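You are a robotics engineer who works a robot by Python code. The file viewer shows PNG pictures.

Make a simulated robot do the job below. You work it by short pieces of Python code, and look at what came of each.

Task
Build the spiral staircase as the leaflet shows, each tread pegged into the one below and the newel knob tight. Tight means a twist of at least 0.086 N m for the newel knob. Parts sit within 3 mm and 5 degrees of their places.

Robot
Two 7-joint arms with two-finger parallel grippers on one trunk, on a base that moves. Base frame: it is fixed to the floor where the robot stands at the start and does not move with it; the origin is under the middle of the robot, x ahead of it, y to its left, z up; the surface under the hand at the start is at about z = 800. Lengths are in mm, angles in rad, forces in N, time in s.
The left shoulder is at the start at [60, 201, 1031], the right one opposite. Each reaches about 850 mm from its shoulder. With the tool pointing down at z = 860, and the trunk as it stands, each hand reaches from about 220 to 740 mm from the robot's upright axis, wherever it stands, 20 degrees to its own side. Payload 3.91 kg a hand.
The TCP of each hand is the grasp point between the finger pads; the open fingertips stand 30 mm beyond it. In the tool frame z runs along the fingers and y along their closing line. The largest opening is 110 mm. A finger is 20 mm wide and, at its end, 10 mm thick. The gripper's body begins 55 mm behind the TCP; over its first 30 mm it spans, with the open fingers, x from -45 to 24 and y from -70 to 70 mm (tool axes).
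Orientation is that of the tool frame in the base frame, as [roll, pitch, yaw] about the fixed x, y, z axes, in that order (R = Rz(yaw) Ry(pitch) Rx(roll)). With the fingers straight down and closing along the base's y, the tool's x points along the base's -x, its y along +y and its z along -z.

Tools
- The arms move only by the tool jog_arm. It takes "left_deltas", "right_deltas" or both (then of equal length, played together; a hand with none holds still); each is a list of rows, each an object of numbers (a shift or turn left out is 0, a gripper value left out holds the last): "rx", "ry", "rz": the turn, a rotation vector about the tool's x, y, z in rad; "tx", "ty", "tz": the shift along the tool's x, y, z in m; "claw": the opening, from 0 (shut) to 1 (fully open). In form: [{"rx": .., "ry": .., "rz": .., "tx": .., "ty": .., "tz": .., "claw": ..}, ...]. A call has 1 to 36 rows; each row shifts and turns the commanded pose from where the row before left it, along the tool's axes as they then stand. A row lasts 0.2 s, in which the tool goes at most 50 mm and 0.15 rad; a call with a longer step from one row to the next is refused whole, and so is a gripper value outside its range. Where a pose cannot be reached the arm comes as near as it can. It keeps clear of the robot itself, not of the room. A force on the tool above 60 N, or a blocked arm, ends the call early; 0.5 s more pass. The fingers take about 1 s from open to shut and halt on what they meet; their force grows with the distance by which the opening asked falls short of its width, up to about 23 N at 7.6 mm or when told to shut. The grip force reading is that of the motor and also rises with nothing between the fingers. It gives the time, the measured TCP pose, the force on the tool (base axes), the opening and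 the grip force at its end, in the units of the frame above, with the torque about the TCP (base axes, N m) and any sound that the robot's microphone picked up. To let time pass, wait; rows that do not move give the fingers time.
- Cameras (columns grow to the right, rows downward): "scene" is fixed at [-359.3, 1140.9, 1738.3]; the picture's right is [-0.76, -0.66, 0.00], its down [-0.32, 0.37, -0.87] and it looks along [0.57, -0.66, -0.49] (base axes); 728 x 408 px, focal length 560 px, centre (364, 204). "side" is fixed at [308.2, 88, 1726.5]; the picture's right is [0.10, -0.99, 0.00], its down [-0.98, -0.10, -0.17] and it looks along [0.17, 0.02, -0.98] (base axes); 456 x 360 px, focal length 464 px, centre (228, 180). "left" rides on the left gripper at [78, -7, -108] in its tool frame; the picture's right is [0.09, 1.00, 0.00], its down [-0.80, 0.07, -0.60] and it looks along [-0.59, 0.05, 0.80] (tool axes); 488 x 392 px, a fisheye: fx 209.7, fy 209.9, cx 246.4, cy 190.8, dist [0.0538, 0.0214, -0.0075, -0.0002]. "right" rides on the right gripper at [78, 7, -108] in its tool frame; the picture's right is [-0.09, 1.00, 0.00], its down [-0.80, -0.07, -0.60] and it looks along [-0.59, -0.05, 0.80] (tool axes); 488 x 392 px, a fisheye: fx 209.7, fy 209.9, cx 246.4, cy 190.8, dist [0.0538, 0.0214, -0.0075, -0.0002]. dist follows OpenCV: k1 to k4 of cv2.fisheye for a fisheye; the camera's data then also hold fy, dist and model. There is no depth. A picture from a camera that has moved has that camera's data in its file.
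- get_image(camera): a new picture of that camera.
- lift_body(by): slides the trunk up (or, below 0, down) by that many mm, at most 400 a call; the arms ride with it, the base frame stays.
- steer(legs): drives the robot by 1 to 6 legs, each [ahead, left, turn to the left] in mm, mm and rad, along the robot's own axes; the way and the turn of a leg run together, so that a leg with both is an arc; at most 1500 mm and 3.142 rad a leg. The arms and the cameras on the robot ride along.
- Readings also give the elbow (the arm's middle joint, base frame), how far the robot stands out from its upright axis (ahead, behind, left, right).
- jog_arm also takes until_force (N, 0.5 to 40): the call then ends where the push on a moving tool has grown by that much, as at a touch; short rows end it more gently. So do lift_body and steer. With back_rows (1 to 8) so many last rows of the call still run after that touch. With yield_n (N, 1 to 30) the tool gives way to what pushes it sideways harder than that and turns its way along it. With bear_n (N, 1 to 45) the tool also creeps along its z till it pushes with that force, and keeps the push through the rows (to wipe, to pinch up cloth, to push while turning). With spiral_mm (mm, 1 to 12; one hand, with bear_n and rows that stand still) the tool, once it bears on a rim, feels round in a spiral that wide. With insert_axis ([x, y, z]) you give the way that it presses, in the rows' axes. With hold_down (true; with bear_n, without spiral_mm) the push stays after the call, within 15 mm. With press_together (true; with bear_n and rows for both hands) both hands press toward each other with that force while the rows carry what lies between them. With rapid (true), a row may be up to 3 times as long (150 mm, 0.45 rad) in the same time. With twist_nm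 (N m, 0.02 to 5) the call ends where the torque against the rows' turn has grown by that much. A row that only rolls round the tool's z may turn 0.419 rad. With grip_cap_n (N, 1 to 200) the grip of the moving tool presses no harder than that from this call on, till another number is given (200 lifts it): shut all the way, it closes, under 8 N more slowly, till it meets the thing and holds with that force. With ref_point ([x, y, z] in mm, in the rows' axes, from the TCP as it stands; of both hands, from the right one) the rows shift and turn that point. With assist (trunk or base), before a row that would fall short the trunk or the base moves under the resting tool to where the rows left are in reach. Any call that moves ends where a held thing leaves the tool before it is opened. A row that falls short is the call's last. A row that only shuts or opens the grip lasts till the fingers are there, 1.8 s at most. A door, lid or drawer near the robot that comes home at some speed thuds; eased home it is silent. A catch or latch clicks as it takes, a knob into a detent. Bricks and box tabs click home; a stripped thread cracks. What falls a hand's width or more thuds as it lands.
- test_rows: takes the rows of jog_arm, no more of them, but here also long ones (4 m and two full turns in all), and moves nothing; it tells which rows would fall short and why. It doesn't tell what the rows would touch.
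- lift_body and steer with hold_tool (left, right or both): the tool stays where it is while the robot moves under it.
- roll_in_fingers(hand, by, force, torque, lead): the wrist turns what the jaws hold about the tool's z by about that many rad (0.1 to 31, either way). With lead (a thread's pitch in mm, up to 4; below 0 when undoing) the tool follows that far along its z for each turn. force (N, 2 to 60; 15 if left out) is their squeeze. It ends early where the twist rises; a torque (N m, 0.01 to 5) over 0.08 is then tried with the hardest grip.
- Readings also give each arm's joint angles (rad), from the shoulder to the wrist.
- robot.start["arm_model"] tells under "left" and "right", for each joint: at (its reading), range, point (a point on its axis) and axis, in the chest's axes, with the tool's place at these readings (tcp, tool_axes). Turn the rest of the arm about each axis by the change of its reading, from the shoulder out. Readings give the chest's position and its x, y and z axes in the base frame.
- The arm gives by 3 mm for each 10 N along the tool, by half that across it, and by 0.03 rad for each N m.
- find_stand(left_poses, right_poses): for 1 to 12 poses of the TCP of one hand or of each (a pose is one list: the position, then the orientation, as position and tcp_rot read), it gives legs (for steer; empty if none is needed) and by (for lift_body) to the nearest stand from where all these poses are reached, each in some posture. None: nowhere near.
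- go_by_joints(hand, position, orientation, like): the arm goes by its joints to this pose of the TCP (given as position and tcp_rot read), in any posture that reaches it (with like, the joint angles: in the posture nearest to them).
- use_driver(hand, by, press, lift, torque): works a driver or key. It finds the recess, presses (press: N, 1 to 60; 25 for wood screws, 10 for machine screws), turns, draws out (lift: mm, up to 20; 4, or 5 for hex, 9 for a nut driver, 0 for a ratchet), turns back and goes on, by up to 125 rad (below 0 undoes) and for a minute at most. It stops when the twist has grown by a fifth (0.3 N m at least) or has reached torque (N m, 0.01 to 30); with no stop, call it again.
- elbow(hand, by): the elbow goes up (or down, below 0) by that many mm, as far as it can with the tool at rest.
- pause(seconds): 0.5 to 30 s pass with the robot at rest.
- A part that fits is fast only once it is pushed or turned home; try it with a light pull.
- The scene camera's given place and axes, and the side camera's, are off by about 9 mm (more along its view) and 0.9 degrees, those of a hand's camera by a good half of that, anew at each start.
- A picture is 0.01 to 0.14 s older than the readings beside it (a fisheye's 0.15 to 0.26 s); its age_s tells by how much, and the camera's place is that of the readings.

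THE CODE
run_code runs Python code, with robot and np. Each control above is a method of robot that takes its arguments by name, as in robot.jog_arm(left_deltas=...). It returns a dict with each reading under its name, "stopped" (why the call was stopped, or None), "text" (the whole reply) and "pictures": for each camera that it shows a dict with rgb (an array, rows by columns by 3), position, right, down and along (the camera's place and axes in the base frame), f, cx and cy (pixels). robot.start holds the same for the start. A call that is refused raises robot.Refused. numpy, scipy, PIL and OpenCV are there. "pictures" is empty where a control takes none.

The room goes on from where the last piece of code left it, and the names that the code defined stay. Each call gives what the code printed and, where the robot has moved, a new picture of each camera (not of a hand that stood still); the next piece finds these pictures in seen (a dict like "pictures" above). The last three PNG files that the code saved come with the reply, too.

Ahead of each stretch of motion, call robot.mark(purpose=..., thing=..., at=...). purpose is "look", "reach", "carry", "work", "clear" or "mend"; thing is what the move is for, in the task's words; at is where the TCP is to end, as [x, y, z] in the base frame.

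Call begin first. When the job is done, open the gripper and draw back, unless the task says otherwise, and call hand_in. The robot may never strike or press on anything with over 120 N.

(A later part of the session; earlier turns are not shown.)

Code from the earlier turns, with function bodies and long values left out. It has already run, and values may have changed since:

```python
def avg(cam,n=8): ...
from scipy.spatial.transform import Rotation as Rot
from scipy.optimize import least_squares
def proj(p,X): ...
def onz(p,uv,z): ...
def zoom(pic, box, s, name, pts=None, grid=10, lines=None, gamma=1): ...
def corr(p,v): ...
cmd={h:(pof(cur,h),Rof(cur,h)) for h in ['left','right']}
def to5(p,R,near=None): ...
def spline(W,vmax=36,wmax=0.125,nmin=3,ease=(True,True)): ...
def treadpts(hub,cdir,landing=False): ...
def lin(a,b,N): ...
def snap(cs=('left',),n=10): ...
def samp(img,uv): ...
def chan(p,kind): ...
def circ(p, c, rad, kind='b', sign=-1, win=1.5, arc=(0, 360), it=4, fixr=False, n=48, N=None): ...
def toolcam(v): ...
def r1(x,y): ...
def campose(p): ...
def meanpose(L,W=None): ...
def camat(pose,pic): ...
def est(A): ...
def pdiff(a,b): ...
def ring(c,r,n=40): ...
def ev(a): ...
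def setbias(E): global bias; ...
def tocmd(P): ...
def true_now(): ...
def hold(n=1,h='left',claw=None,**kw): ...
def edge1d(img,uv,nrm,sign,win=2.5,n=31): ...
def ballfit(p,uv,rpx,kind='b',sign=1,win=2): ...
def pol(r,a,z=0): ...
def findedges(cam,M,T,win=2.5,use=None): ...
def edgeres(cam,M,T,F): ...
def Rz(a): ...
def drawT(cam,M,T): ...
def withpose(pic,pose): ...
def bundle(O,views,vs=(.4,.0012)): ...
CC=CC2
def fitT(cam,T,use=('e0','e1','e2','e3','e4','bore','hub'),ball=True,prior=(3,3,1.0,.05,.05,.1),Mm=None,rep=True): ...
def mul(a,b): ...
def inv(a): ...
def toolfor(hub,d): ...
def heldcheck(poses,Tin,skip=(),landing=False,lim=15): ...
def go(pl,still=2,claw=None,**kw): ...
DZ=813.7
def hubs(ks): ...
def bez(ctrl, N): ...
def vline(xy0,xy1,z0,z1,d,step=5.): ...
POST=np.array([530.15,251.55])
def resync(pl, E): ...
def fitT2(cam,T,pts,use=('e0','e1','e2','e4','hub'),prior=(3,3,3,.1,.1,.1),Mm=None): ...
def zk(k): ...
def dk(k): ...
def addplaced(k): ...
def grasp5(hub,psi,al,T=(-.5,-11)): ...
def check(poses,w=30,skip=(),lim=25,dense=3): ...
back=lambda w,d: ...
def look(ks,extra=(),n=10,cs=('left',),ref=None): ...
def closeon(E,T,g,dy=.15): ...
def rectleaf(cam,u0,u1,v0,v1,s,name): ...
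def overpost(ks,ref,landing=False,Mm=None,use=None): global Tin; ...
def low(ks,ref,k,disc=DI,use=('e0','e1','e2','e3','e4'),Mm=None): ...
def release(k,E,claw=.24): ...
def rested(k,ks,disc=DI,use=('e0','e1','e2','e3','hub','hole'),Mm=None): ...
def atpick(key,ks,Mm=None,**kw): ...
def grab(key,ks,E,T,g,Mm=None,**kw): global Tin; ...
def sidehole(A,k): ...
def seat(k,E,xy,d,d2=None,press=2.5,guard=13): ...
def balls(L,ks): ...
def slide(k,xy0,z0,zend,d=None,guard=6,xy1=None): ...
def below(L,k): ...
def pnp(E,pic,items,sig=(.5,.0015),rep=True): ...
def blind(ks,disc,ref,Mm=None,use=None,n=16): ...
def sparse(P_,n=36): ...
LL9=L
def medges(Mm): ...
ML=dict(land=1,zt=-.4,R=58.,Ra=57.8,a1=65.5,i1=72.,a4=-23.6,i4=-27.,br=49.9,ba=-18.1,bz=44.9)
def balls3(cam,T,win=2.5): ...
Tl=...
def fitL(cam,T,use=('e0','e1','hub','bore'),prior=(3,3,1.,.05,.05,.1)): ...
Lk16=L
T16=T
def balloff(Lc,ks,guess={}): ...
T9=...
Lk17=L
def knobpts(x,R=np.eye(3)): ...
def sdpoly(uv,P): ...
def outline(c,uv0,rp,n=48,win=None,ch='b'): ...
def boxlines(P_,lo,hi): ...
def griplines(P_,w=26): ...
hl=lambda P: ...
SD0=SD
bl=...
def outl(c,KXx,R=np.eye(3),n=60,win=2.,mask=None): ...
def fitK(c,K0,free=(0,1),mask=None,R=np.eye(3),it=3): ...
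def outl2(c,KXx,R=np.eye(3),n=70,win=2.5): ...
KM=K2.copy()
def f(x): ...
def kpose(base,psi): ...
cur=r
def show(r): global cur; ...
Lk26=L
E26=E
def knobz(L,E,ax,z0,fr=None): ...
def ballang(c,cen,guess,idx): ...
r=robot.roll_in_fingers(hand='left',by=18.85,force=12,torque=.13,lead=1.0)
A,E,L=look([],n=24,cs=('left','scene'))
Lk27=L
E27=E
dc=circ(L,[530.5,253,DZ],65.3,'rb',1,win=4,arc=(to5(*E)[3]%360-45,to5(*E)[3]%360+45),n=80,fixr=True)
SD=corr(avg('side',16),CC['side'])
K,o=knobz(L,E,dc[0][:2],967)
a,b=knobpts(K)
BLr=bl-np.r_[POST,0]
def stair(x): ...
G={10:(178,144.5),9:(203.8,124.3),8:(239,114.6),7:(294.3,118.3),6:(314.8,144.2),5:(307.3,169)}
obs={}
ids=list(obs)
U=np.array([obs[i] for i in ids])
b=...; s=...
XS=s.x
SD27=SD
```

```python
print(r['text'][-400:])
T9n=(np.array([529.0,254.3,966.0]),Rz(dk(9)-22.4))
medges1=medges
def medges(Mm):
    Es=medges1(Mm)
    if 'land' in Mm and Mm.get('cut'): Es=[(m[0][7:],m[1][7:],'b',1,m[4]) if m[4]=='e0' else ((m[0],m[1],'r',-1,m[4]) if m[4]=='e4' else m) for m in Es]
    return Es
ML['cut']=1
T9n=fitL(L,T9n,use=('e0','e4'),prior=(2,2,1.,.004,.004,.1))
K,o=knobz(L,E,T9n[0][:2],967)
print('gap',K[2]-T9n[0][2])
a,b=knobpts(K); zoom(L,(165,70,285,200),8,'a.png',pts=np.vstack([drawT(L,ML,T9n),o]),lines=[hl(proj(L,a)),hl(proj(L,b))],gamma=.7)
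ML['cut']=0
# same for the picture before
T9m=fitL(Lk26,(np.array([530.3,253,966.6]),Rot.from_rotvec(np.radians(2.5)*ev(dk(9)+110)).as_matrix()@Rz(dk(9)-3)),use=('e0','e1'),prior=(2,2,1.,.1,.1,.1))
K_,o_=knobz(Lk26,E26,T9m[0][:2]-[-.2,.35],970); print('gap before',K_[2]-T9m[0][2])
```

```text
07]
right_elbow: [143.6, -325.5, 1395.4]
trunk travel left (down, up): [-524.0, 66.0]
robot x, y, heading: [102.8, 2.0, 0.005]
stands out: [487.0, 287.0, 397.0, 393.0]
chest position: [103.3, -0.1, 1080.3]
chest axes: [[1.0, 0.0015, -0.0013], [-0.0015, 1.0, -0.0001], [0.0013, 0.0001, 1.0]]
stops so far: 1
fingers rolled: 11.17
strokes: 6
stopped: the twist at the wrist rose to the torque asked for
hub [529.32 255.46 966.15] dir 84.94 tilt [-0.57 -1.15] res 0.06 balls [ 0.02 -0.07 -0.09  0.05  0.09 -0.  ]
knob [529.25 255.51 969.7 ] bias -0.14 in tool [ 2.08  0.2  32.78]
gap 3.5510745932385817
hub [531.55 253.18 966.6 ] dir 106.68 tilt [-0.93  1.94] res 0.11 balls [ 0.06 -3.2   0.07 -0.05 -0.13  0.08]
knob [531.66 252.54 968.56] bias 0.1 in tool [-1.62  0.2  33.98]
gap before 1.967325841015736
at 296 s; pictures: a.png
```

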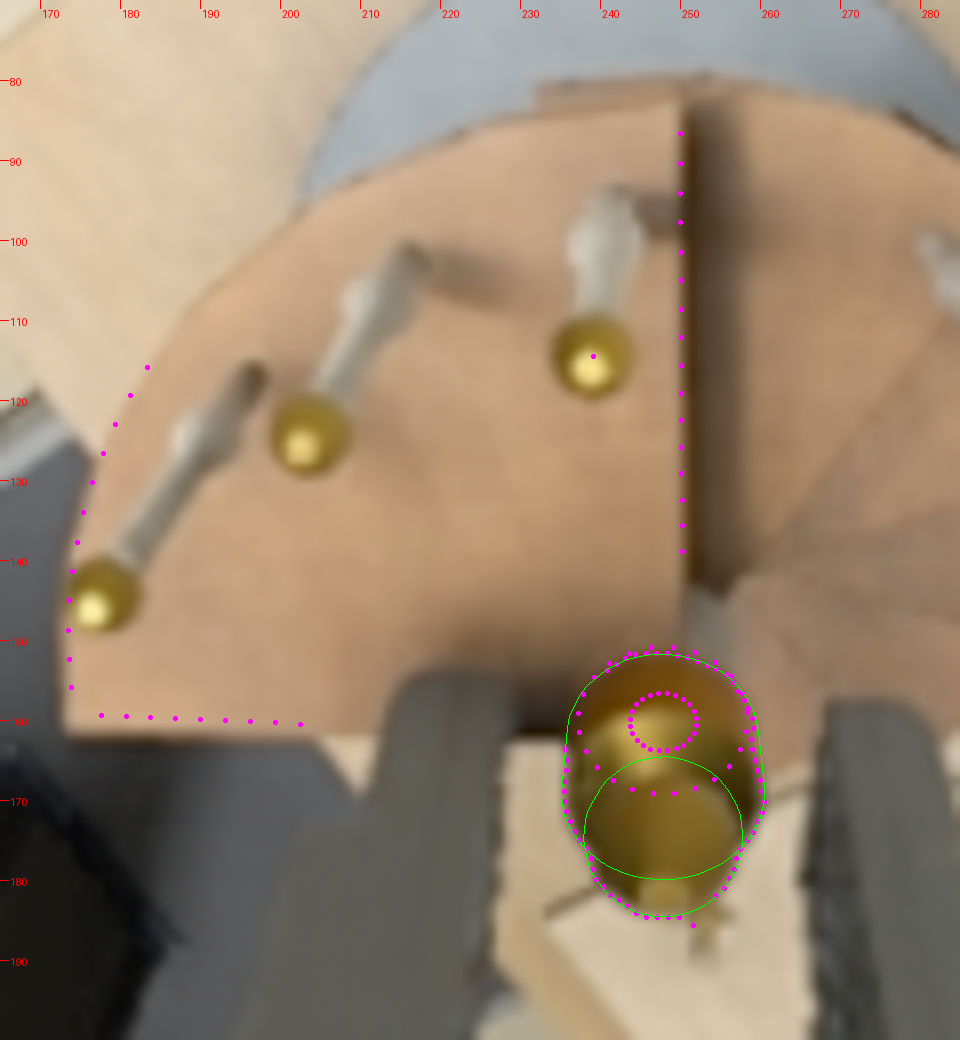

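```python
us=np.r_[np.arange(176,199,2.)]; uv=np.c_[us,0*us+162]; Nn=np.tile([0,1.],(len(us),1))
ea,ok,g=edge1d(chan(L,'r'),uv,Nn,-1,3); print(ea[:,1].round(2))
us=np.r_[np.arange(229.5,234.6,1.)]; eb,ok,g=edge1d(chan(L,'r'),np.c_[us,0*us+162],np.tile([0,1.],(len(us),1)),1,3); print(eb[:,1].round(2))
us=np.r_[np.arange(205,210,1.)]; ec,ok,g=edge1d(chan(L,'b'),np.c_[us,0*us+162],np.tile([0,1.],(len(us),1)),1,3); print(ec[:,1].round(2))
vs=np.arange(88,142,3.); ed,ok,g=edge1d(chan(L,'r'),np.c_[0*vs+250,vs],np.tile([1.,0],(len(vs),1)),-1,3); print(ed[:,0].round(2))
vs=np.arange(150,160,2.); ee,ok,g=edge1d(chan(L,'r'),np.c_[0*vs+172.5,vs],np.tile([-1.,0],(len(vs),1)),-1,3); print(ee[:,0].round(2))
# the landing's edges in its own frame, from the picture at the pick and the one with the hub on the post
for Lc,Tc in ((LL9,Tl),(Lk16,T16),(Lk17,T9)):
    F=findedges(Lc,ML,Tc,win=3,use=('e0','e4'))
    for j,nm in ((0,'e0'),(2,'e4')):
        X=(onz(Lc,F[j][0][F[j][2]>.5],Tc[0][2]-.4)-Tc[0])@Tc[1]; c=X[:,:2].mean(0); d=np.linalg.svd(X[:,:2]-c)[2][0]; d*=np.sign(d@c)
        print(nm,'angle',np.degrees(np.arctan2(d[1],d[0])).round(2),'offset',(d[0]*c[1]-d[1]*c[0]).round(2),len(X))
for nm,P in (('e0',np.vstack([ea,eb])),('e4',ed)):
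    X=onz(L,P,965.7)[:,:2]; c=X.mean(0); d=np.linalg.svd(X-c)[2][0]; d*=np.sign(d@(c-[529,254.3])); print(nm,np.degrees(np.arctan2(d[1],d[0])).round(2),c.round(2),'offset from (529,254.3)',(d[0]*(c[1]-254.3)-d[1]*(c[0]-529)).round(2))
```

```text
[161.62 161.6  161.54 161.54 161.49 161.61 161.59 161.54 161.73 161.92 162.02 162.04]
[162.95 162.84 162.81 162.83 162.8  162.84]
[161.75 161.96 162.05 162.13 162.14]
[250.05 250.03 250.01 249.97 250.1  250.11 250.1  250.09 250.11 250.1  250.16 250.29 250.3  250.29 250.34 250.32 250.37 250.46]
[172.85 173.04 173.11 173.12 173.1 ]
e0 angle 62.73 offset 2.57 16
e4 angle -22.41 offset -2.44 16
e0 angle 62.25 offset 2.96 13
e4 angle -22.57 offset -2.75 13
e0 angle 62.2 offset 3.01 12
e4 angle -21.46 offset -3.08 13
e0 149.26 [497.3  271.07] offset from (529,254.3) 1.78
e4 62.67 [547.49 286.29] offset from (529,254.3) -1.73
at 296 s; pictures: none, as the robot has not moved
```

```python
cmd['left']=(E[0].copy(),E[1].copy()); setbias(E); w0=to5(*E,near=57)
w1=np.r_[528.7,254.7,976.6,150,0]
pl=spline([w0,w1],wmax=.14); print(len(pl))
robot.mark(purpose='reach',thing='newel knob',at=pl[-1][0].tolist())
r=go(pl,claw=.25)
A,E,L=look([],n=24,cs=('left','scene'),ref=pl[-1]); Lk28=L; E28=E; SC28=A['scene']
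print(to5(*E).round(2))
zoom(L,(180,50,350,230),5.5,'a.png',pts=proj(L,stair(XS)))
zoom(L,(222,135,274,195),16,'c.png',gamma=.6,grid=5)
zoom(A['scene'],(305,205,355,250),16,'b.png',grid=5,gamma=.7)
```

```text
15
t 299.4 left w5 [528.27 253.74 976.3  150.17   0.11] err [-0.4 -1.  -0.3] [0.09 0.08 0.17] F [1.0, 0.6, -0.6] T [0.02, 0.0, -0.02] w 27.6 g 0.0 q [-0.05  0.34 -0.09  1.86 -0.39  0.97 -0.32] chest 1080.3 ["left joints allow a turn about the tool's z of: [2.967, -4.538]", 'stops so far: 1']
pnp [0. 0. 0.] [0. 0. 0.] res 0.0 n 0
[528.39 254.18 976.4  150.14   0.06]
at 299 s; pictures: scene, left, side, a.png, c.png, b.png
```

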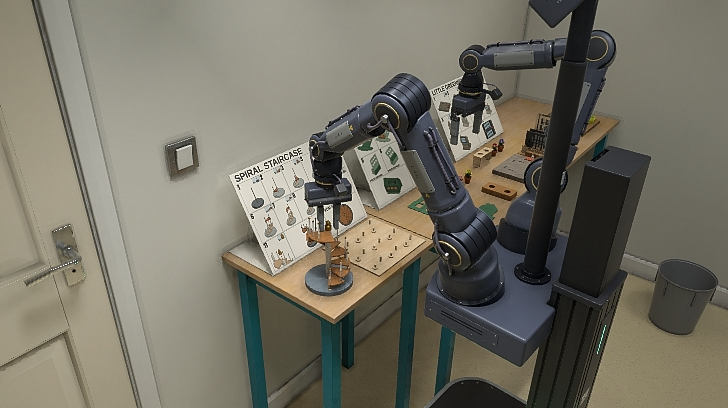

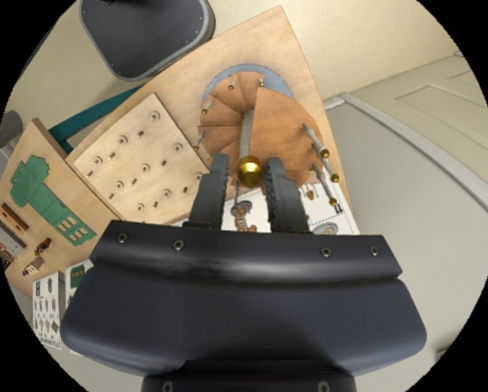

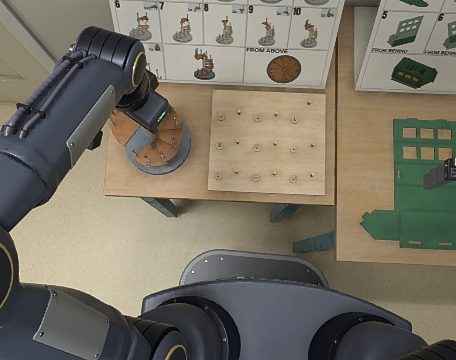

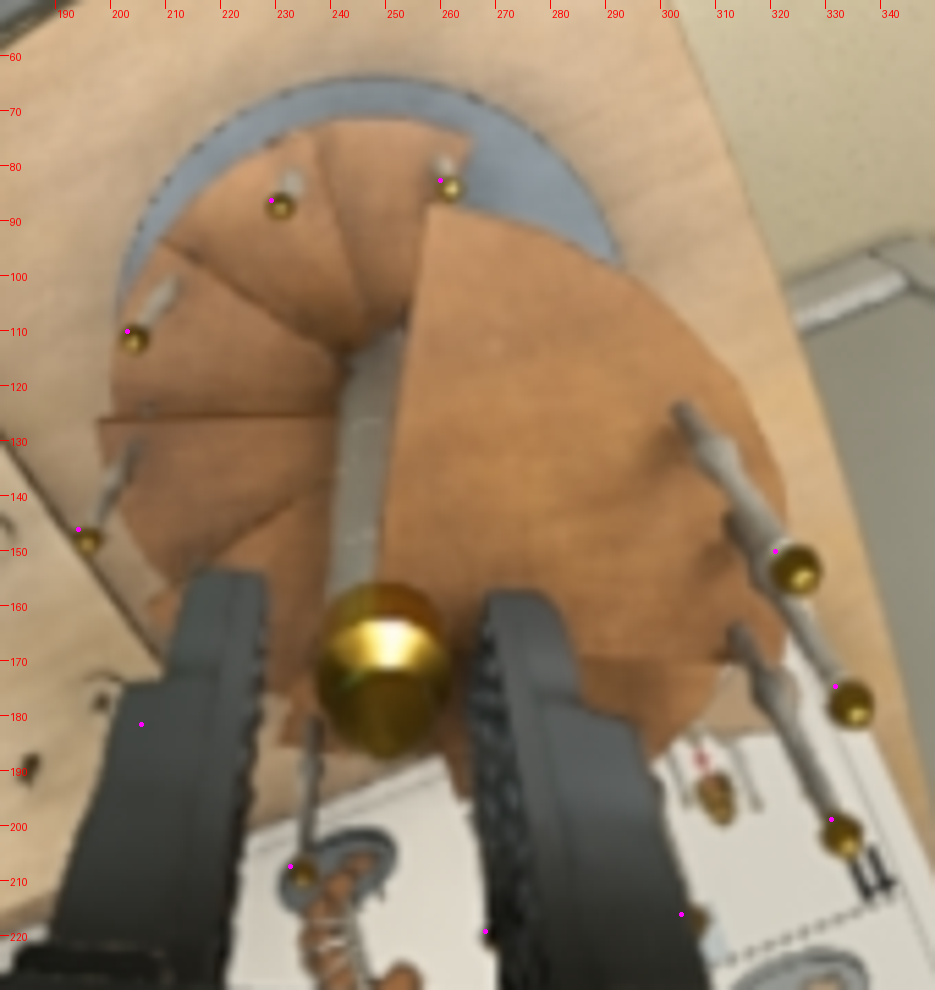

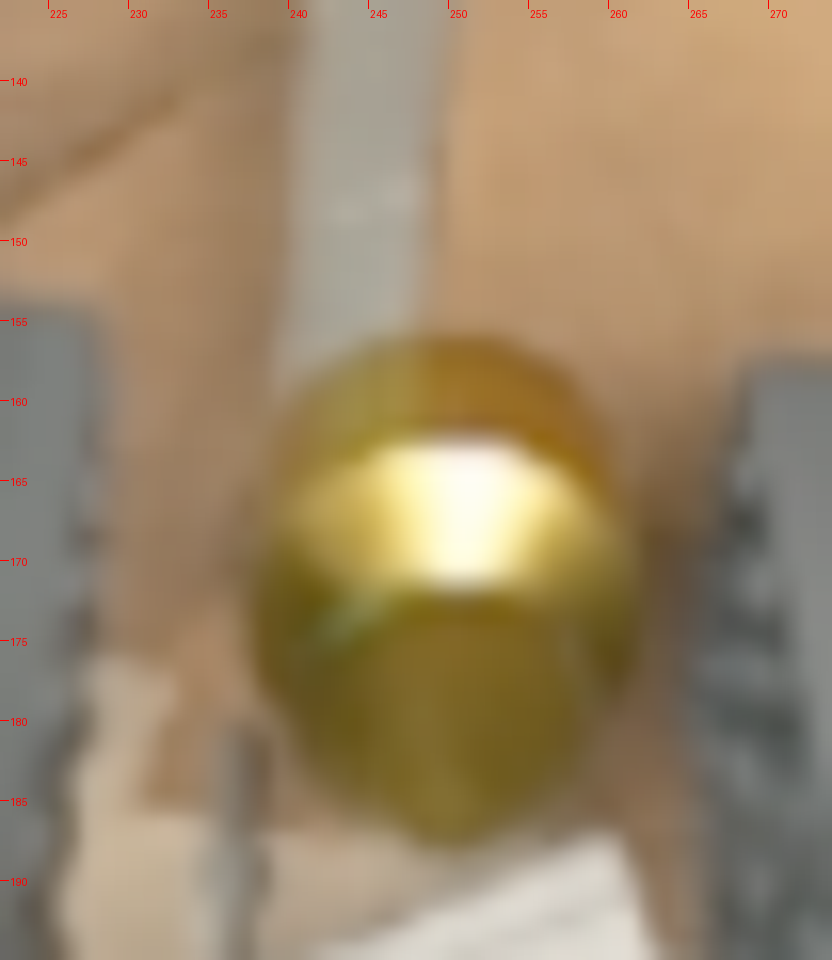

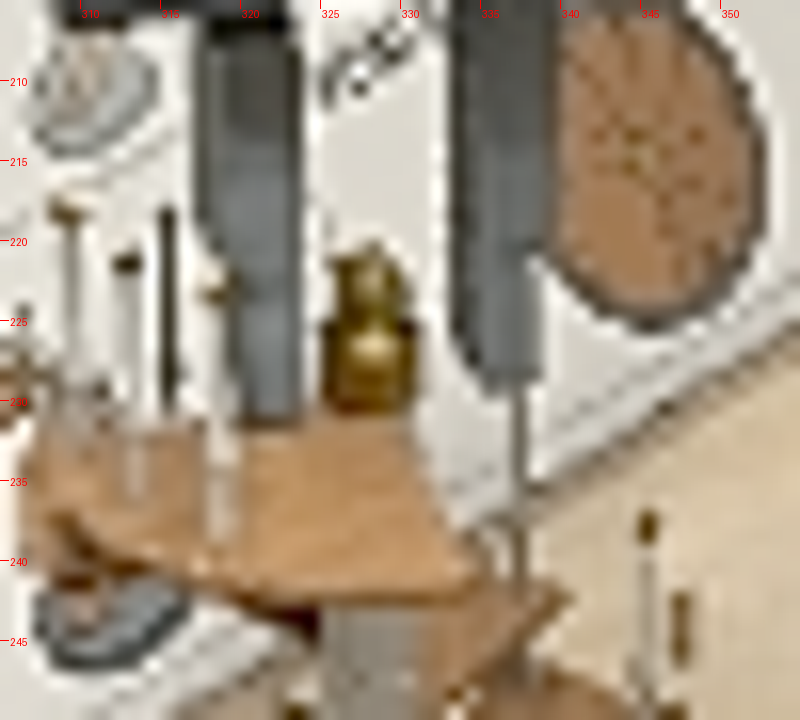

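```python
G2={0:(262,84),1:(231,87.3),2:(204.2,111.3),3:(195.7,148),5:(234.7,208.3),8:(333,201.6),9:(334.6,178),10:(324.6,153.4)}
obs2={}
for i,uv in G2.items():
    B=ballfit(L,np.array(uv,float),2.6*L['f']/np.linalg.norm(stair(XS)[i]-L['position']),win=1.8); obs2[i]=B[0]; print(i+1,B[0].round(2),round(B[1],2))
ids2=list(obs2); U2=np.array([obs2[i] for i in ids2])
s2=least_squares(lambda x:(proj(L,stair(x)[ids2])-U2).ravel(),XS); XS2=s2.x; print(XS2.round(2))
for i in ids2:
    b=stair(XS2)[i]; d=np.ravel(onz(L,obs2[i],b[2]))-b; er=np.r_[b[:2]-XS2[:2],0]; er/=np.linalg.norm(er); print('  ',i+1,'radial %.2f tang %.2f'%(d@er,d@np.cross([0,0,1],er)))
print('disc',circ(L,[529.5,255,DZ],65.3,'rb',1,win=4,arc=(105,195),n=80,fixr=True))
Ka,oa=knobz(Lk27,E27,XS[:2],967); Kb,ob=knobz(L,E,XS2[:2],967)
def f(x):
    r=[]
    for c,o,X in ((Lk27,oa,XS),(L,ob,XS2)):
        y=KM.copy(); y[:3]=[X[0]+x[0],X[1]+x[1],x[2]+X[3]]; a,b=knobpts(y); r.append(np.minimum(sdpoly(o,proj(c,a)),sdpoly(o,proj(c,b)))-x[3])
    return np.concatenate(r)
s=least_squares(f,[0,0,967,0],loss='cauchy',f_scale=.4); print('knob in staircase frame',s.x.round(2),'(landing top nominal %.1f)'%zk(9))
KW=np.array([XS2[0]+s.x[0],XS2[1]+s.x[1],s.x[2]+XS2[3]]); print(KW.round(2),'in tool',(E[1].T@(KW-E[0])).round(2))
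y=KM.copy(); y[:3]=KW; a,b=knobpts(y); zoom(L,(222,135,274,195),16,'c.png',gamma=.7,grid=5,pts=ob,lines=[hl(proj(L,a)),hl(proj(L,b))])
```

```text
1 [262.03  84.46] 2.64
2 [231.02  87.74] 2.6
3 [204.36 111.98] 2.76
4 [195.8  148.68] 2.8
6 [234.72 208.47] 2.74
9 [333.12 201.95] 3.91
10 [334.82 178.43] 4.4
11 [324.96 153.88] 4.59
[530.89 255.17 -22.55   0.28]
   1 radial -0.04 tang -0.30
   2 radial 0.23 tang 0.03
   3 radial 0.38 tang 0.44
   4 radial 0.28 tang 0.79
   6 radial -1.23 tang -0.14
   9 radial -0.37 tang 0.08
   10 radial 0.03 tang -0.11
   11 radial 0.27 tang -0.22
disc (array([529.355, 255.236, 813.7  ]), 65.3, 0.05468139807166935, 80)
knob [528.68 254.43 967.61] bias 0.09 in tool [ 0.88  0.31 34.88]
knob [530.71 254.87 966.53] bias 0.06 in tool [-1.68  1.75 33.87]
knob in staircase frame [ -0.59  -0.15 967.38   0.12] (landing top nominal 966.7)
[530.3  255.01 967.66] in tool [-1.25  1.67 32.74]
at 299 s; pictures: c.png
```

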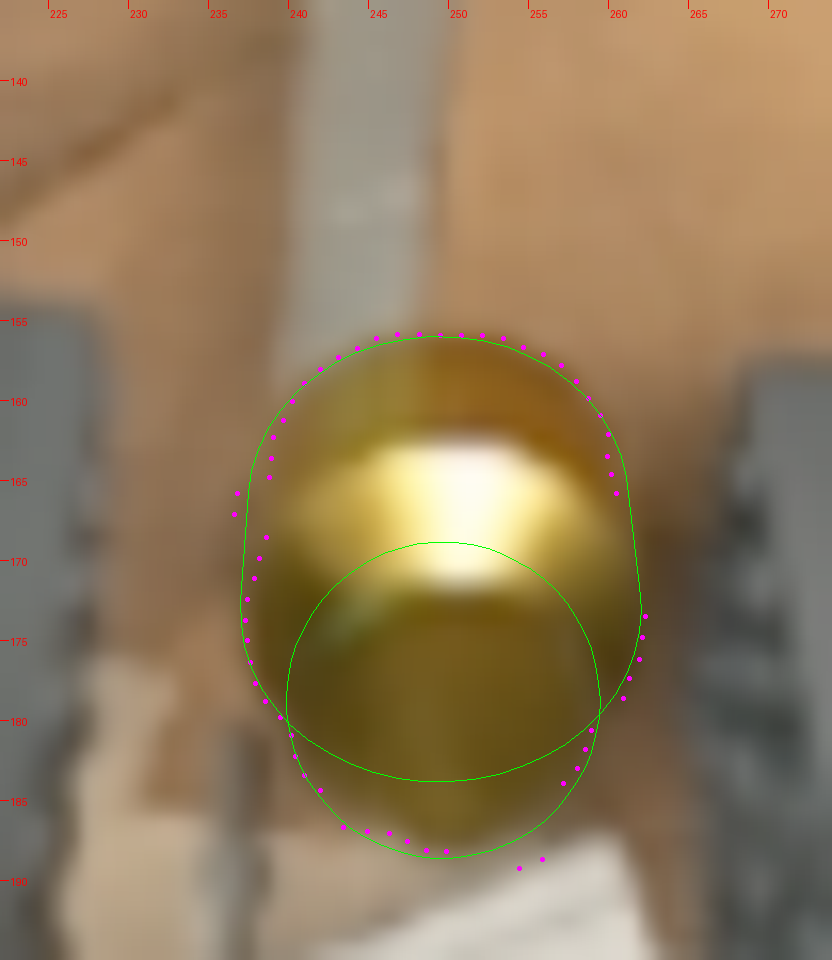

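```python
robot.mark(purpose='work',thing='newel knob',at=(E[0]+E[1]@[-.5,1.55,1.]).tolist())
rows=[dict(tx=-.0003,ty=.001,tz=.0006),dict(tx=-.0002,ty=.00065,tz=.0004),dict(claw=0.),dict(tz=.0015),dict(tz=.0015),{},{},{}]
r=robot.jog_arm(left_deltas=rows,grip_cap_n=200); show(r)
A,E,L=look([],n=12,cs=('left',)); Lk29=L; E29=E; print(to5(*E).round(2))
zoom(L,(180,50,350,230),5.5,'a.png',pts=proj(L,stair(XS2)))
```

```text
clock: 301.6
left_position: [530.5, 256.9, 999.4]
left_tcp_rot: [3.141, -0.002, 2.621]
left_wrist_force: [0.2, 0.3, 7.2]
left_mean force: [-0.04, -0.01, 7.0]
left_torque: [-0.03, 0.06, 0.0]
left_grip_width: 16.2
left_grasp_force: 22.8
left_joint angles: [-0.051, 0.347, -0.086, 1.852, -0.394, 0.97, -0.323]
left_elbow: [274.4, 303.2, 1382.0]
left joints allow a turn about the tool's z of: [2.967, -4.538]
chest position: [102.3, 0.1, 1081.5]
stops so far: 1
pnp [0. 0. 0.] [0. 0. 0.] res 0.0 n 0
[530.23 256.32 974.93 150.2    0.11]
at 302 s; pictures: scene, left, side, a.png
```

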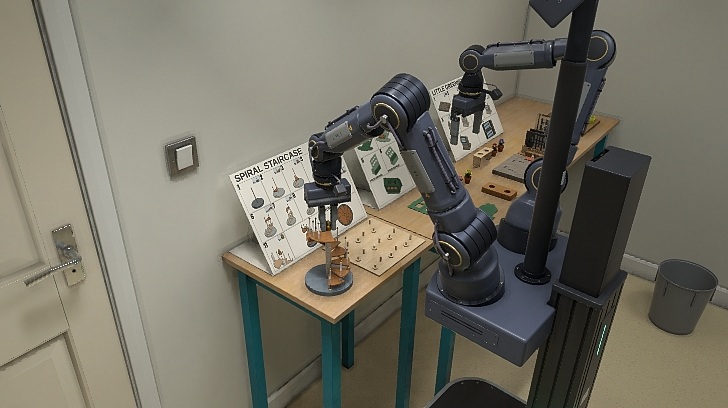

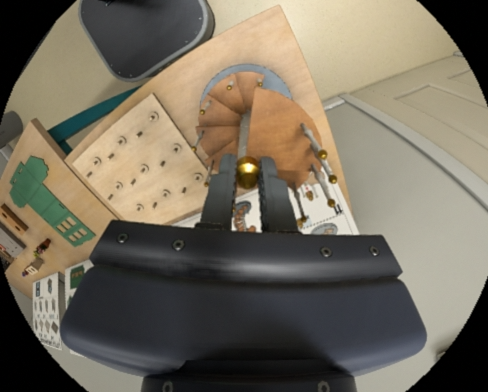

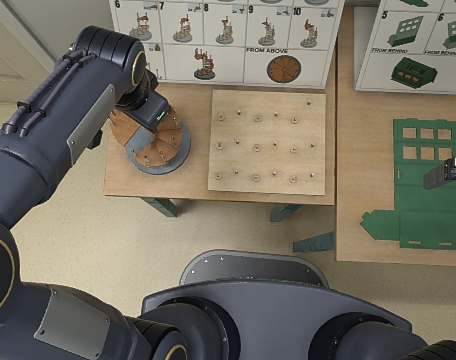

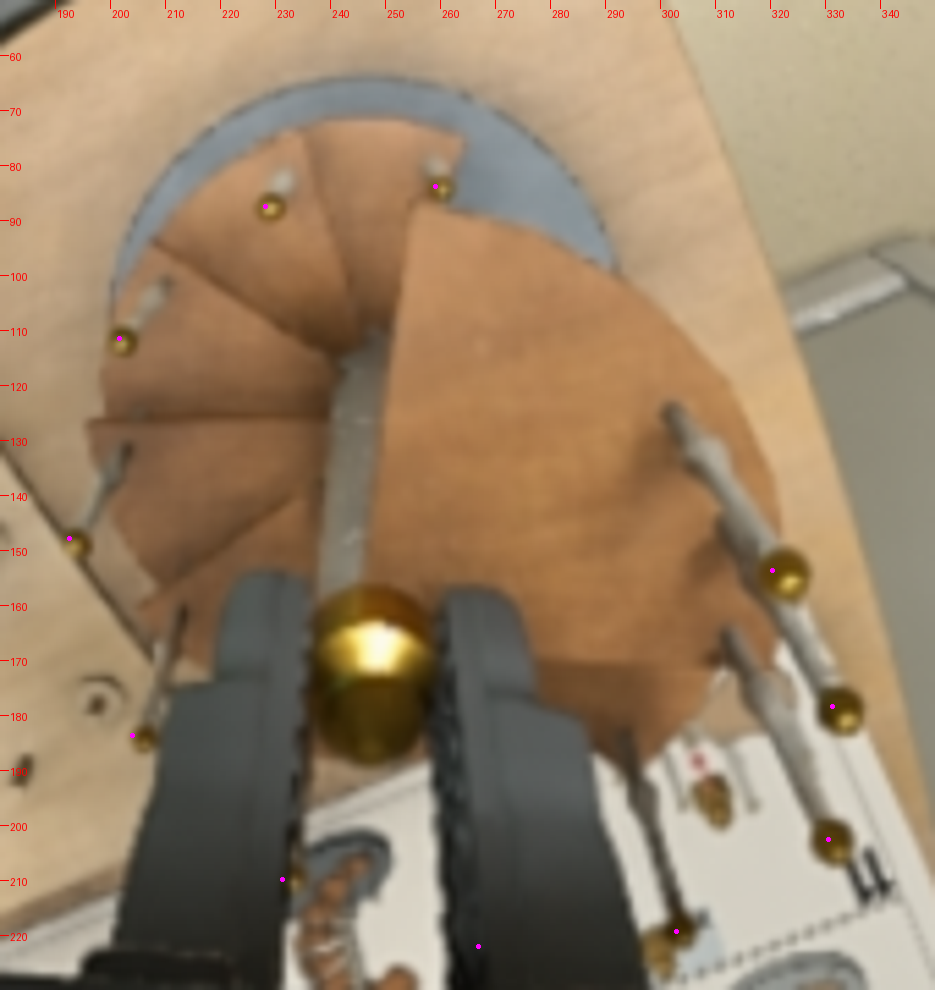

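```python
r=robot.jog_arm(left_deltas=[dict(rz=.008)]*9,twist_nm=.14); show(r)
A,E,L=look([],n=16,cs=('left',)); Lk30=L; E30=E; print(to5(*E).round(2))
def stairfit(L,X0,ids):
    U=np.array([ballfit(L,proj(L,stair(X0)[i])[0],2.6*L['f']/np.linalg.norm(stair(X0)[i]-L['position']),win=2.5)[0] for i in ids])
    s=least_squares(lambda x:(proj(L,stair(x)[ids])-U).ravel(),X0,loss='soft_l1'); return s.x
X29=stairfit(Lk29,XS2+[.3,.5,0,0],[0,1,2,3,8,9,10]); X30=stairfit(L,X29,[0,1,2,3,8,9,10]); print(X29.round(2),X30.round(2))
```

```text
clock: 304.5
left_position: [530.6, 256.8, 999.3]
left_tcp_rot: [-3.14, 0.0, 2.551]
left_wrist_force: [-3.3, 1.4, 7.0]
left_torque: [0.05, 0.04, 0.02]
left_grip_width: 16.2
left_grasp_force: 22.7
left_joint angles: [-0.038, 0.347, -0.073, 1.85, -0.398, 0.972, -0.393]
left_elbow: [277.3, 308.2, 1379.5]
left joints allow a turn about the tool's z of: [2.793, -4.712]
chest position: [102.0, 0.1, 1081.5]
stops so far: 1
pnp [0. 0. 0.] [0. 0. 0.] res 0.0 n 0
[530.92 256.4  975.06 146.17  -0.01]
[531.82 255.83 -22.37   0.37] [532.28 255.82 -23.04   1.22]
at 305 s; pictures: scene, left, side
```

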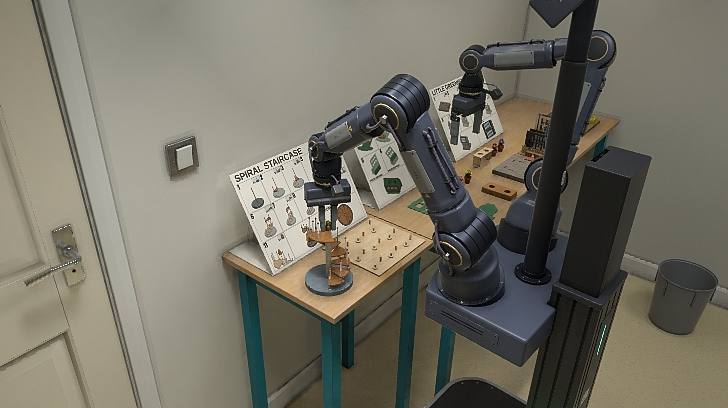

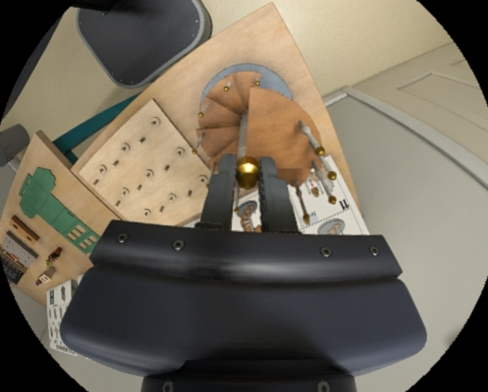

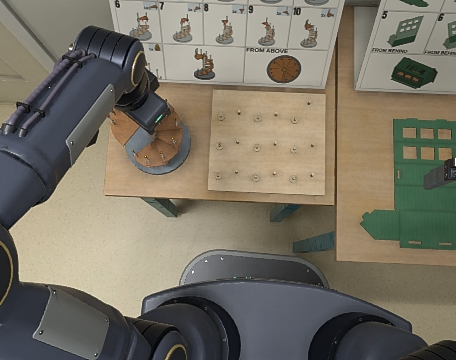

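```python
r=robot.jog_arm(left_deltas=[dict(tx=.00035,tz=.001)]+[dict(rz=.012)]*7,twist_nm=.12); show(r)
A,E,L=look([],n=16,cs=('left',)); Lk31=L; E31=E; print(to5(*E).round(2))
X31=stairfit(L,X30,[0,1,2,3,8,9,10]); print(X31.round(2))
zoom(L,(222,135,274,195),16,'c.png',gamma=.7,grid=5)
```

```text
clock: 306.3
left_position: [530.4, 256.9, 999.3]
left_tcp_rot: [-3.141, 0.0, 2.467]
left_wrist_force: [-1.6, 0.6, 8.8]
left_torque: [-0.01, 0.07, 0.02]
left_grip_width: 16.2
left_grasp_force: 22.9
left_joint angles: [-0.026, 0.347, -0.058, 1.852, -0.405, 0.972, -0.469]
left_elbow: [276.6, 305.4, 1380.0]
left joints allow a turn about the tool's z of: [2.793, -4.712]
chest position: [102.2, 0.0, 1081.5]
stops so far: 1
pnp [0. 0. 0.] [0. 0. 0.] res 0.0 n 0
[529.86 256.38 974.73 141.37   0.01]
[531.28 255.64 -24.51   1.77]
at 306 s; pictures: scene, left, side, c.png
```

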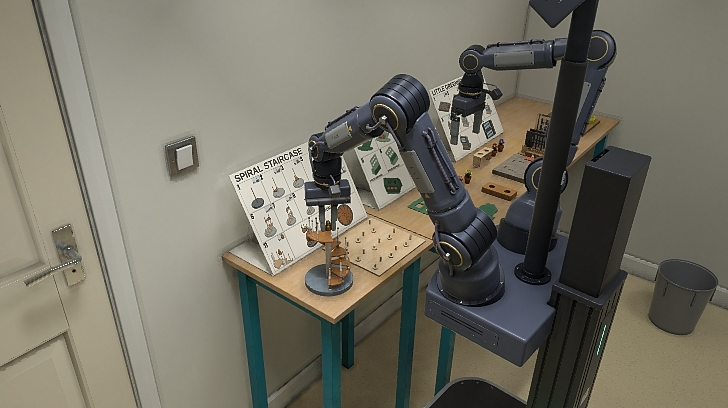

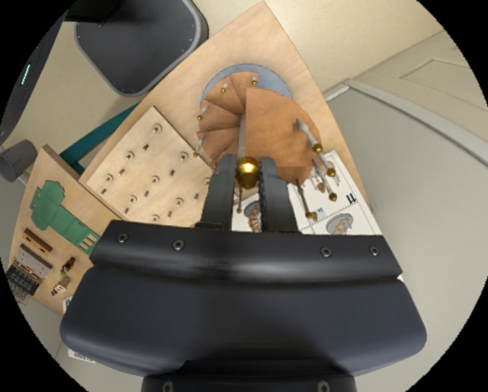

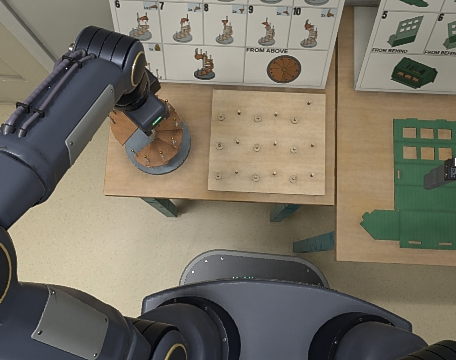

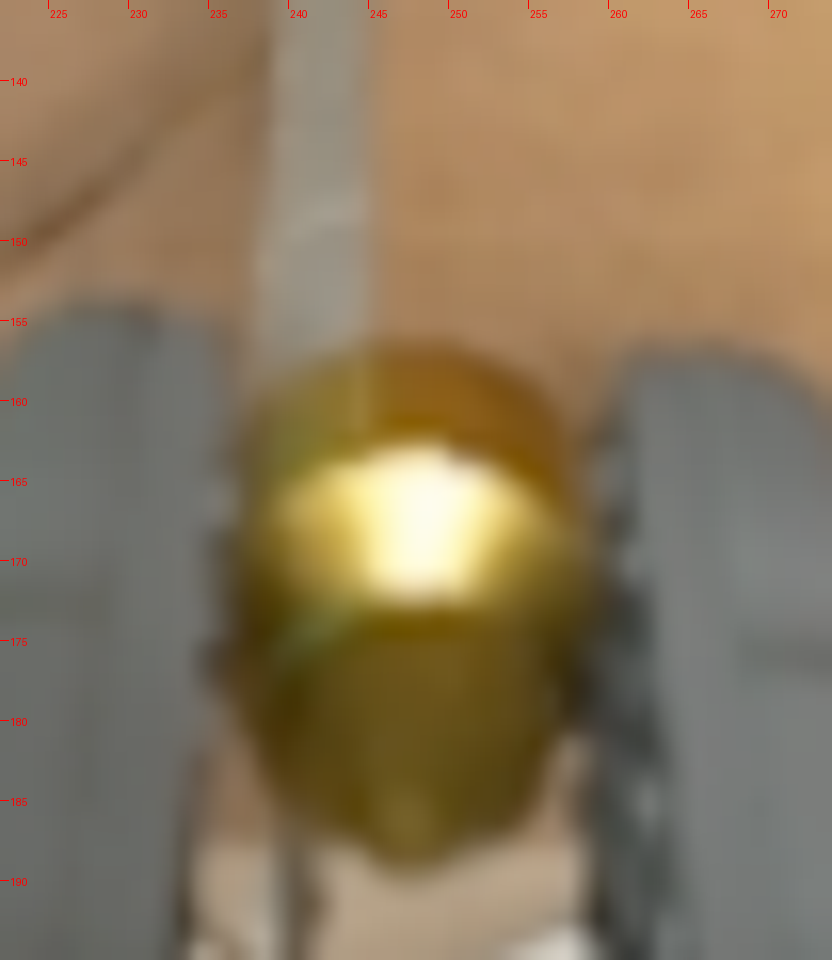

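```python
def perball(L,X,ids):
    o={}
    for i in ids:
        b=stair(X)[i]; B=ballfit(L,proj(L,b)[0],2.6*L['f']/np.linalg.norm(b-L['position']),win=2.2); o[i]=np.ravel(onz(L,B[0],BLr[i][2]+.4))[:2]
    return o
ids=[0,1,2,3,4,7,8,9,10]
base=None
for nm,Lc,X,Ec in (('28',Lk28,XS2,E28),('29',Lk29,X29,E29),('30',Lk30,X30,E30),('31',Lk31,X31,E31)):
    p=perball(Lc,X,ids); psi=to5(*Ec)[3]; dc=circ(Lc,[530,255.5,DZ],65.3,'rb',1,win=3,arc=(psi-45,psi+45),n=80,fixr=True)[0]
    K_,o_=knobz(Lc,Ec,X[:2]-[.6,.15],967.5)
    ang=lambda i,c:(np.degrees(np.arctan2(*(p[i]-c)[::-1]))-np.degrees(np.arctan2(BLr[i][1],BLr[i][0]))+180)%360-180
    print(nm,'disc',dc[:2].round(2),'about fit centre',{i+1:round(float(ang(i,X[:2])),1) for i in ids})
    print('    chords 1-3, 2-4, 9-11',[round(float((np.degrees(np.arctan2(*(p[b]-p[a])[::-1]))-np.degrees(np.arctan2(*(BLr[b]-BLr[a])[1::-1]))+180)%360-180),2) for a,b in ((0,2),(1,3),(8,10))])
SD31=corr(avg('side',16),CC['side'])
for S_ in (SD27,SD31):
    print(circ(S_,[528,253,DZ],65.3,'rb',1,win=3,arc=(170,290),n=80,fixr=True)[0].round(2))
zoom(SD31,(115,90,200,180),10,'b.png',pts=proj(SD27,stair([530.6,255.4,-22.4])))
zoom(SD27,(115,90,200,180),10,'a.png',pts=proj(SD27,stair([530.6,255.4,-22.4])))
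```

```text
knob [530.29 255.02 967.25] bias -0.04 in tool [-1.23  1.67 33.15]
28 disc [529.36 255.24] about fit centre {1: -22.9, 2: -22.5, 3: -22.1, 4: -21.7, 5: -22.6, 8: -22.4, 9: -22.3, 10: -22.6, 11: -22.7}
    chords 1-3, 2-4, 9-11 [-22.8, -22.11, -23.66]
knob [531.37 255.93 967.35] bias 0.18 in tool [-1.2   0.22 31.58]
29 disc [530.42 256.18] about fit centre {1: -22.7, 2: -22.7, 3: -22.0, 4: -21.8, 5: -21.7, 8: -21.9, 9: -22.1, 10: -22.4, 11: -22.6}
    chords 1-3, 2-4, 9-11 [-22.64, -22.04, -23.62]
knob [531.86 255.94 967.71] bias 0.11 in tool [-1.04  0.15 31.35]
30 disc [530.96 256.18] about fit centre {1: -23.2, 2: -22.7, 3: -22.3, 4: -22.3, 5: -23.5, 8: -23.5, 9: -23.5, 10: -23.7, 11: -24.1}
    chords 1-3, 2-4, 9-11 [-23.13, -22.58, -24.49]
knob [530.91 255.78 967.07] bias 0.17 in tool [-1.19  0.19 31.66]
31 disc [529.81 256.05] about fit centre {1: -24.2, 2: -23.8, 3: -23.6, 4: -23.6, 5: -21.1, 8: -25.0, 9: -25.5, 10: -25.8, 11: -26.2}
    chords 1-3, 2-4, 9-11 [-24.08, -23.56, -26.64]
[527.56 254.04 813.7 ]
[527.49 254.14 813.7 ]
at 306 s; pictures: b.png, a.png
```

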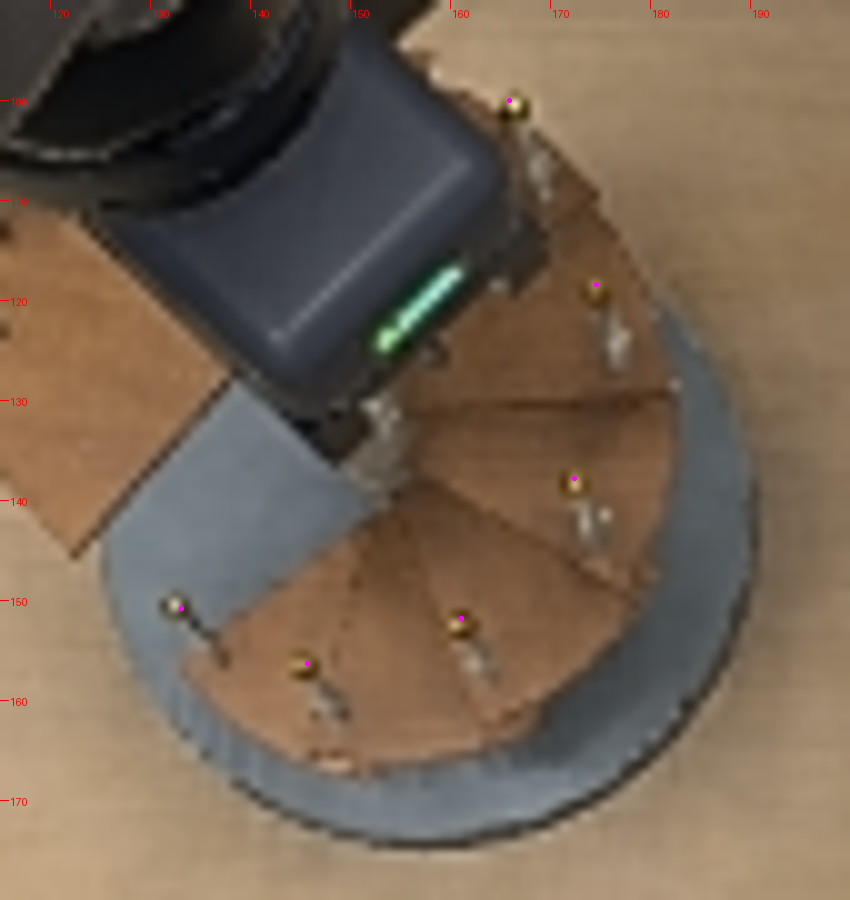

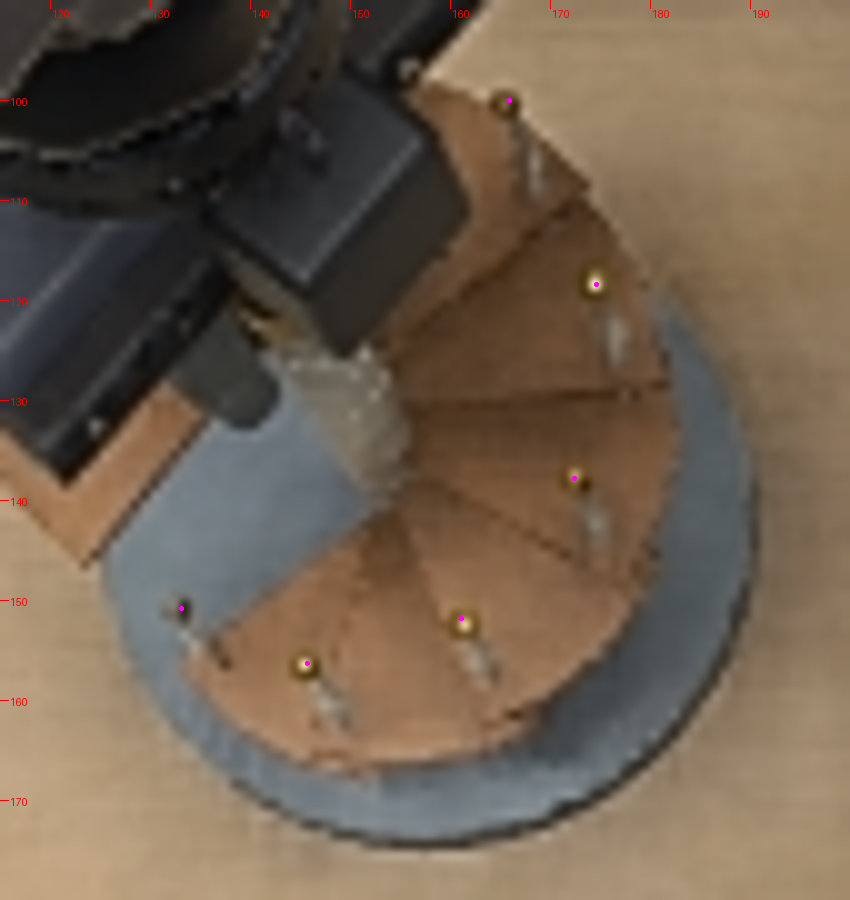

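```python
def tq(n=8):
    R_=[robot.pause(seconds=.5) for i in range(n)]; global cur; cur=R_[-1]
    T_=np.array([x['left_torque'] for x in R_]); F_=np.array([x.get('left_mean force',x['left_wrist_force']) for x in R_])
    print('Tz',T_[:,2],'mean',T_.mean(0).round(3),'F',F_[0],F_[-1]); return R_
R_=tq(8); print(R_[0]['text'])
```

```text
Tz [ 0.    0.04  0.01 -0.01  0.03 -0.01  0.03  0.01] mean [-0.     0.025  0.012] F [-0.71  0.52  8.81] [-0.84  0.27  8.7 ]
clock: 306.8
left_position: [530.4, 256.8, 999.3]
left_tcp_rot: [3.139, 0.001, 2.467]
left_wrist_force: [-0.2, 0.1, 9.3]
left_mean force: [-0.71, 0.52, 8.81]
left_torque: [0.0, 0.06, 0.0]
left_grip_width: 16.2
left_grasp_force: 23.0
left_joint angles: [-0.026, 0.347, -0.058, 1.852, -0.405, 0.972, -0.471]
left_elbow: [276.6, 305.4, 1380.0]
right_position: [436.4, -229.7, 1132.9]
right_tcp_rot: [3.141, -0.001, -3.14]
right_wrist_force: [0.2, 0.5, 0.2]
right_mean force: [0.41, 0.43, 0.31]
right_torque: [-0.01, 0.02, 0.03]
right_grip_width: 109.8
right_grasp_force: 0.0
right_joint angles: [-0.344, -0.058, -0.117, 1.901, -0.353, 1.393, 0.307]
right_elbow: [145.1, -321.7, 1394.0]
trunk travel left (down, up): [-524.0, 66.0]
robot x, y, heading: [102.8, 2.0, 0.005]
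stands out: [482.0, 287.0, 372.0, 393.0]
chest position: [102.1, 0.0, 1081.5]
chest axes: [[1.0, 0.0015, -0.0008], [-0.0015, 1.0, 0.0002], [0.0008, -0.0002, 1.0]]
stops so far: 1
at 310 s; pictures: scene, side
```

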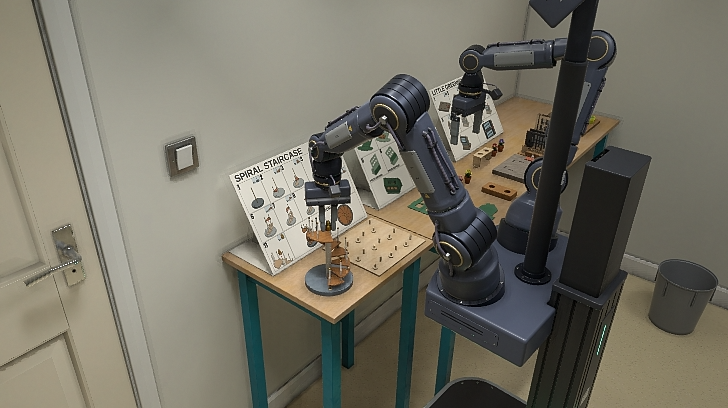

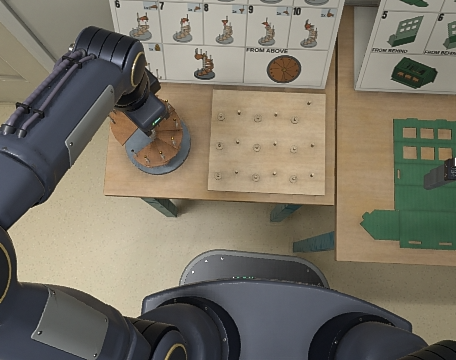

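```python
r=robot.jog_arm(left_deltas=[dict(tz=.0008,rz=.02)]+[dict(rz=.045)]*14,twist_nm=.07); show(r)
A,E,L=look([],n=16,cs=('left',)); Lk32=L; E32=E; print(to5(*E).round(2))
def state(L,E,X0,ids=(0,1,2,3,8,9,10)):
    ids=list(ids); X=stairfit(L,X0,ids); p=perball(L,X,ids)
    ang=lambda i,c:(np.degrees(np.arctan2(*(p[i]-c)[::-1]))-np.degrees(np.arctan2(BLr[i][1],BLr[i][0]))+180)%360-180
    print(X.round(2),{i+1:round(float(ang(i,X[:2])),1) for i in ids},'r',{i+1:round(float(np.hypot(*(p[i]-X[:2]))),1) for i in ids})
    print('    chords',[((a+1,b+1),round(float((np.degrees(np.arctan2(*(p[b]-p[a])[::-1]))-np.degrees(np.arctan2(*(BLr[b]-BLr[a])[1::-1]))+180)%360-180),2)) for a,b in ((0,2),(1,3),(8,10)) if a in p and b in p]); return X
try: X32=state(L,E,np.r_[X31[:2],X31[2]-1,.5])
except Exception as ex: print(ex); X32=X31
zoom(L,(160,50,340,230),5.5,'a.png',pts=proj(L,stair(X32)))
SD32=corr(avg('side',16),CC['side']); zoom(SD32,(105,90,200,180),10,'b.png',pts=proj(SD27,stair([530.6,255.4,-22.4])))
```

```text
clock: 314.8
left_position: [530.2, 256.8, 999.2]
left_tcp_rot: [3.139, 0.0, 1.819]
left_wrist_force: [-0.7, 0.2, 11.6]
left_torque: [0.0, 0.09, 0.04]
left_grip_width: 16.2
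left_grasp_force: 23.0
left_joint angles: [0.066, 0.346, 0.054, 1.855, -0.45, 0.981, -1.079]
left_elbow: [277.6, 317.2, 1374.8]
left joints allow a turn about the tool's z of: [2.094, -5.411]
chest position: [102.1, 0.1, 1081.6]
stops so far: 1
pnp [0. 0. 0.] [0. 0. 0.] res 0.0 n 0
[529.81 255.81 975.32 104.22  -0.  ]
[531.04 256.14 -25.72   3.17] {1: -24.8, 2: -24.0, 3: -25.9, 4: -23.1, 9: -27.8, 10: -26.9, 11: -26.6} r {1: 49.4, 2: 50.5, 3: 51.2, 4: 51.0, 9: 49.4, 10: 49.4, 11: 49.1}
    chords [((1, 3), -26.8), ((2, 4), -23.89), ((9, 11), -26.68)]
at 315 s; pictures: scene, left, side, a.png, b.png
```

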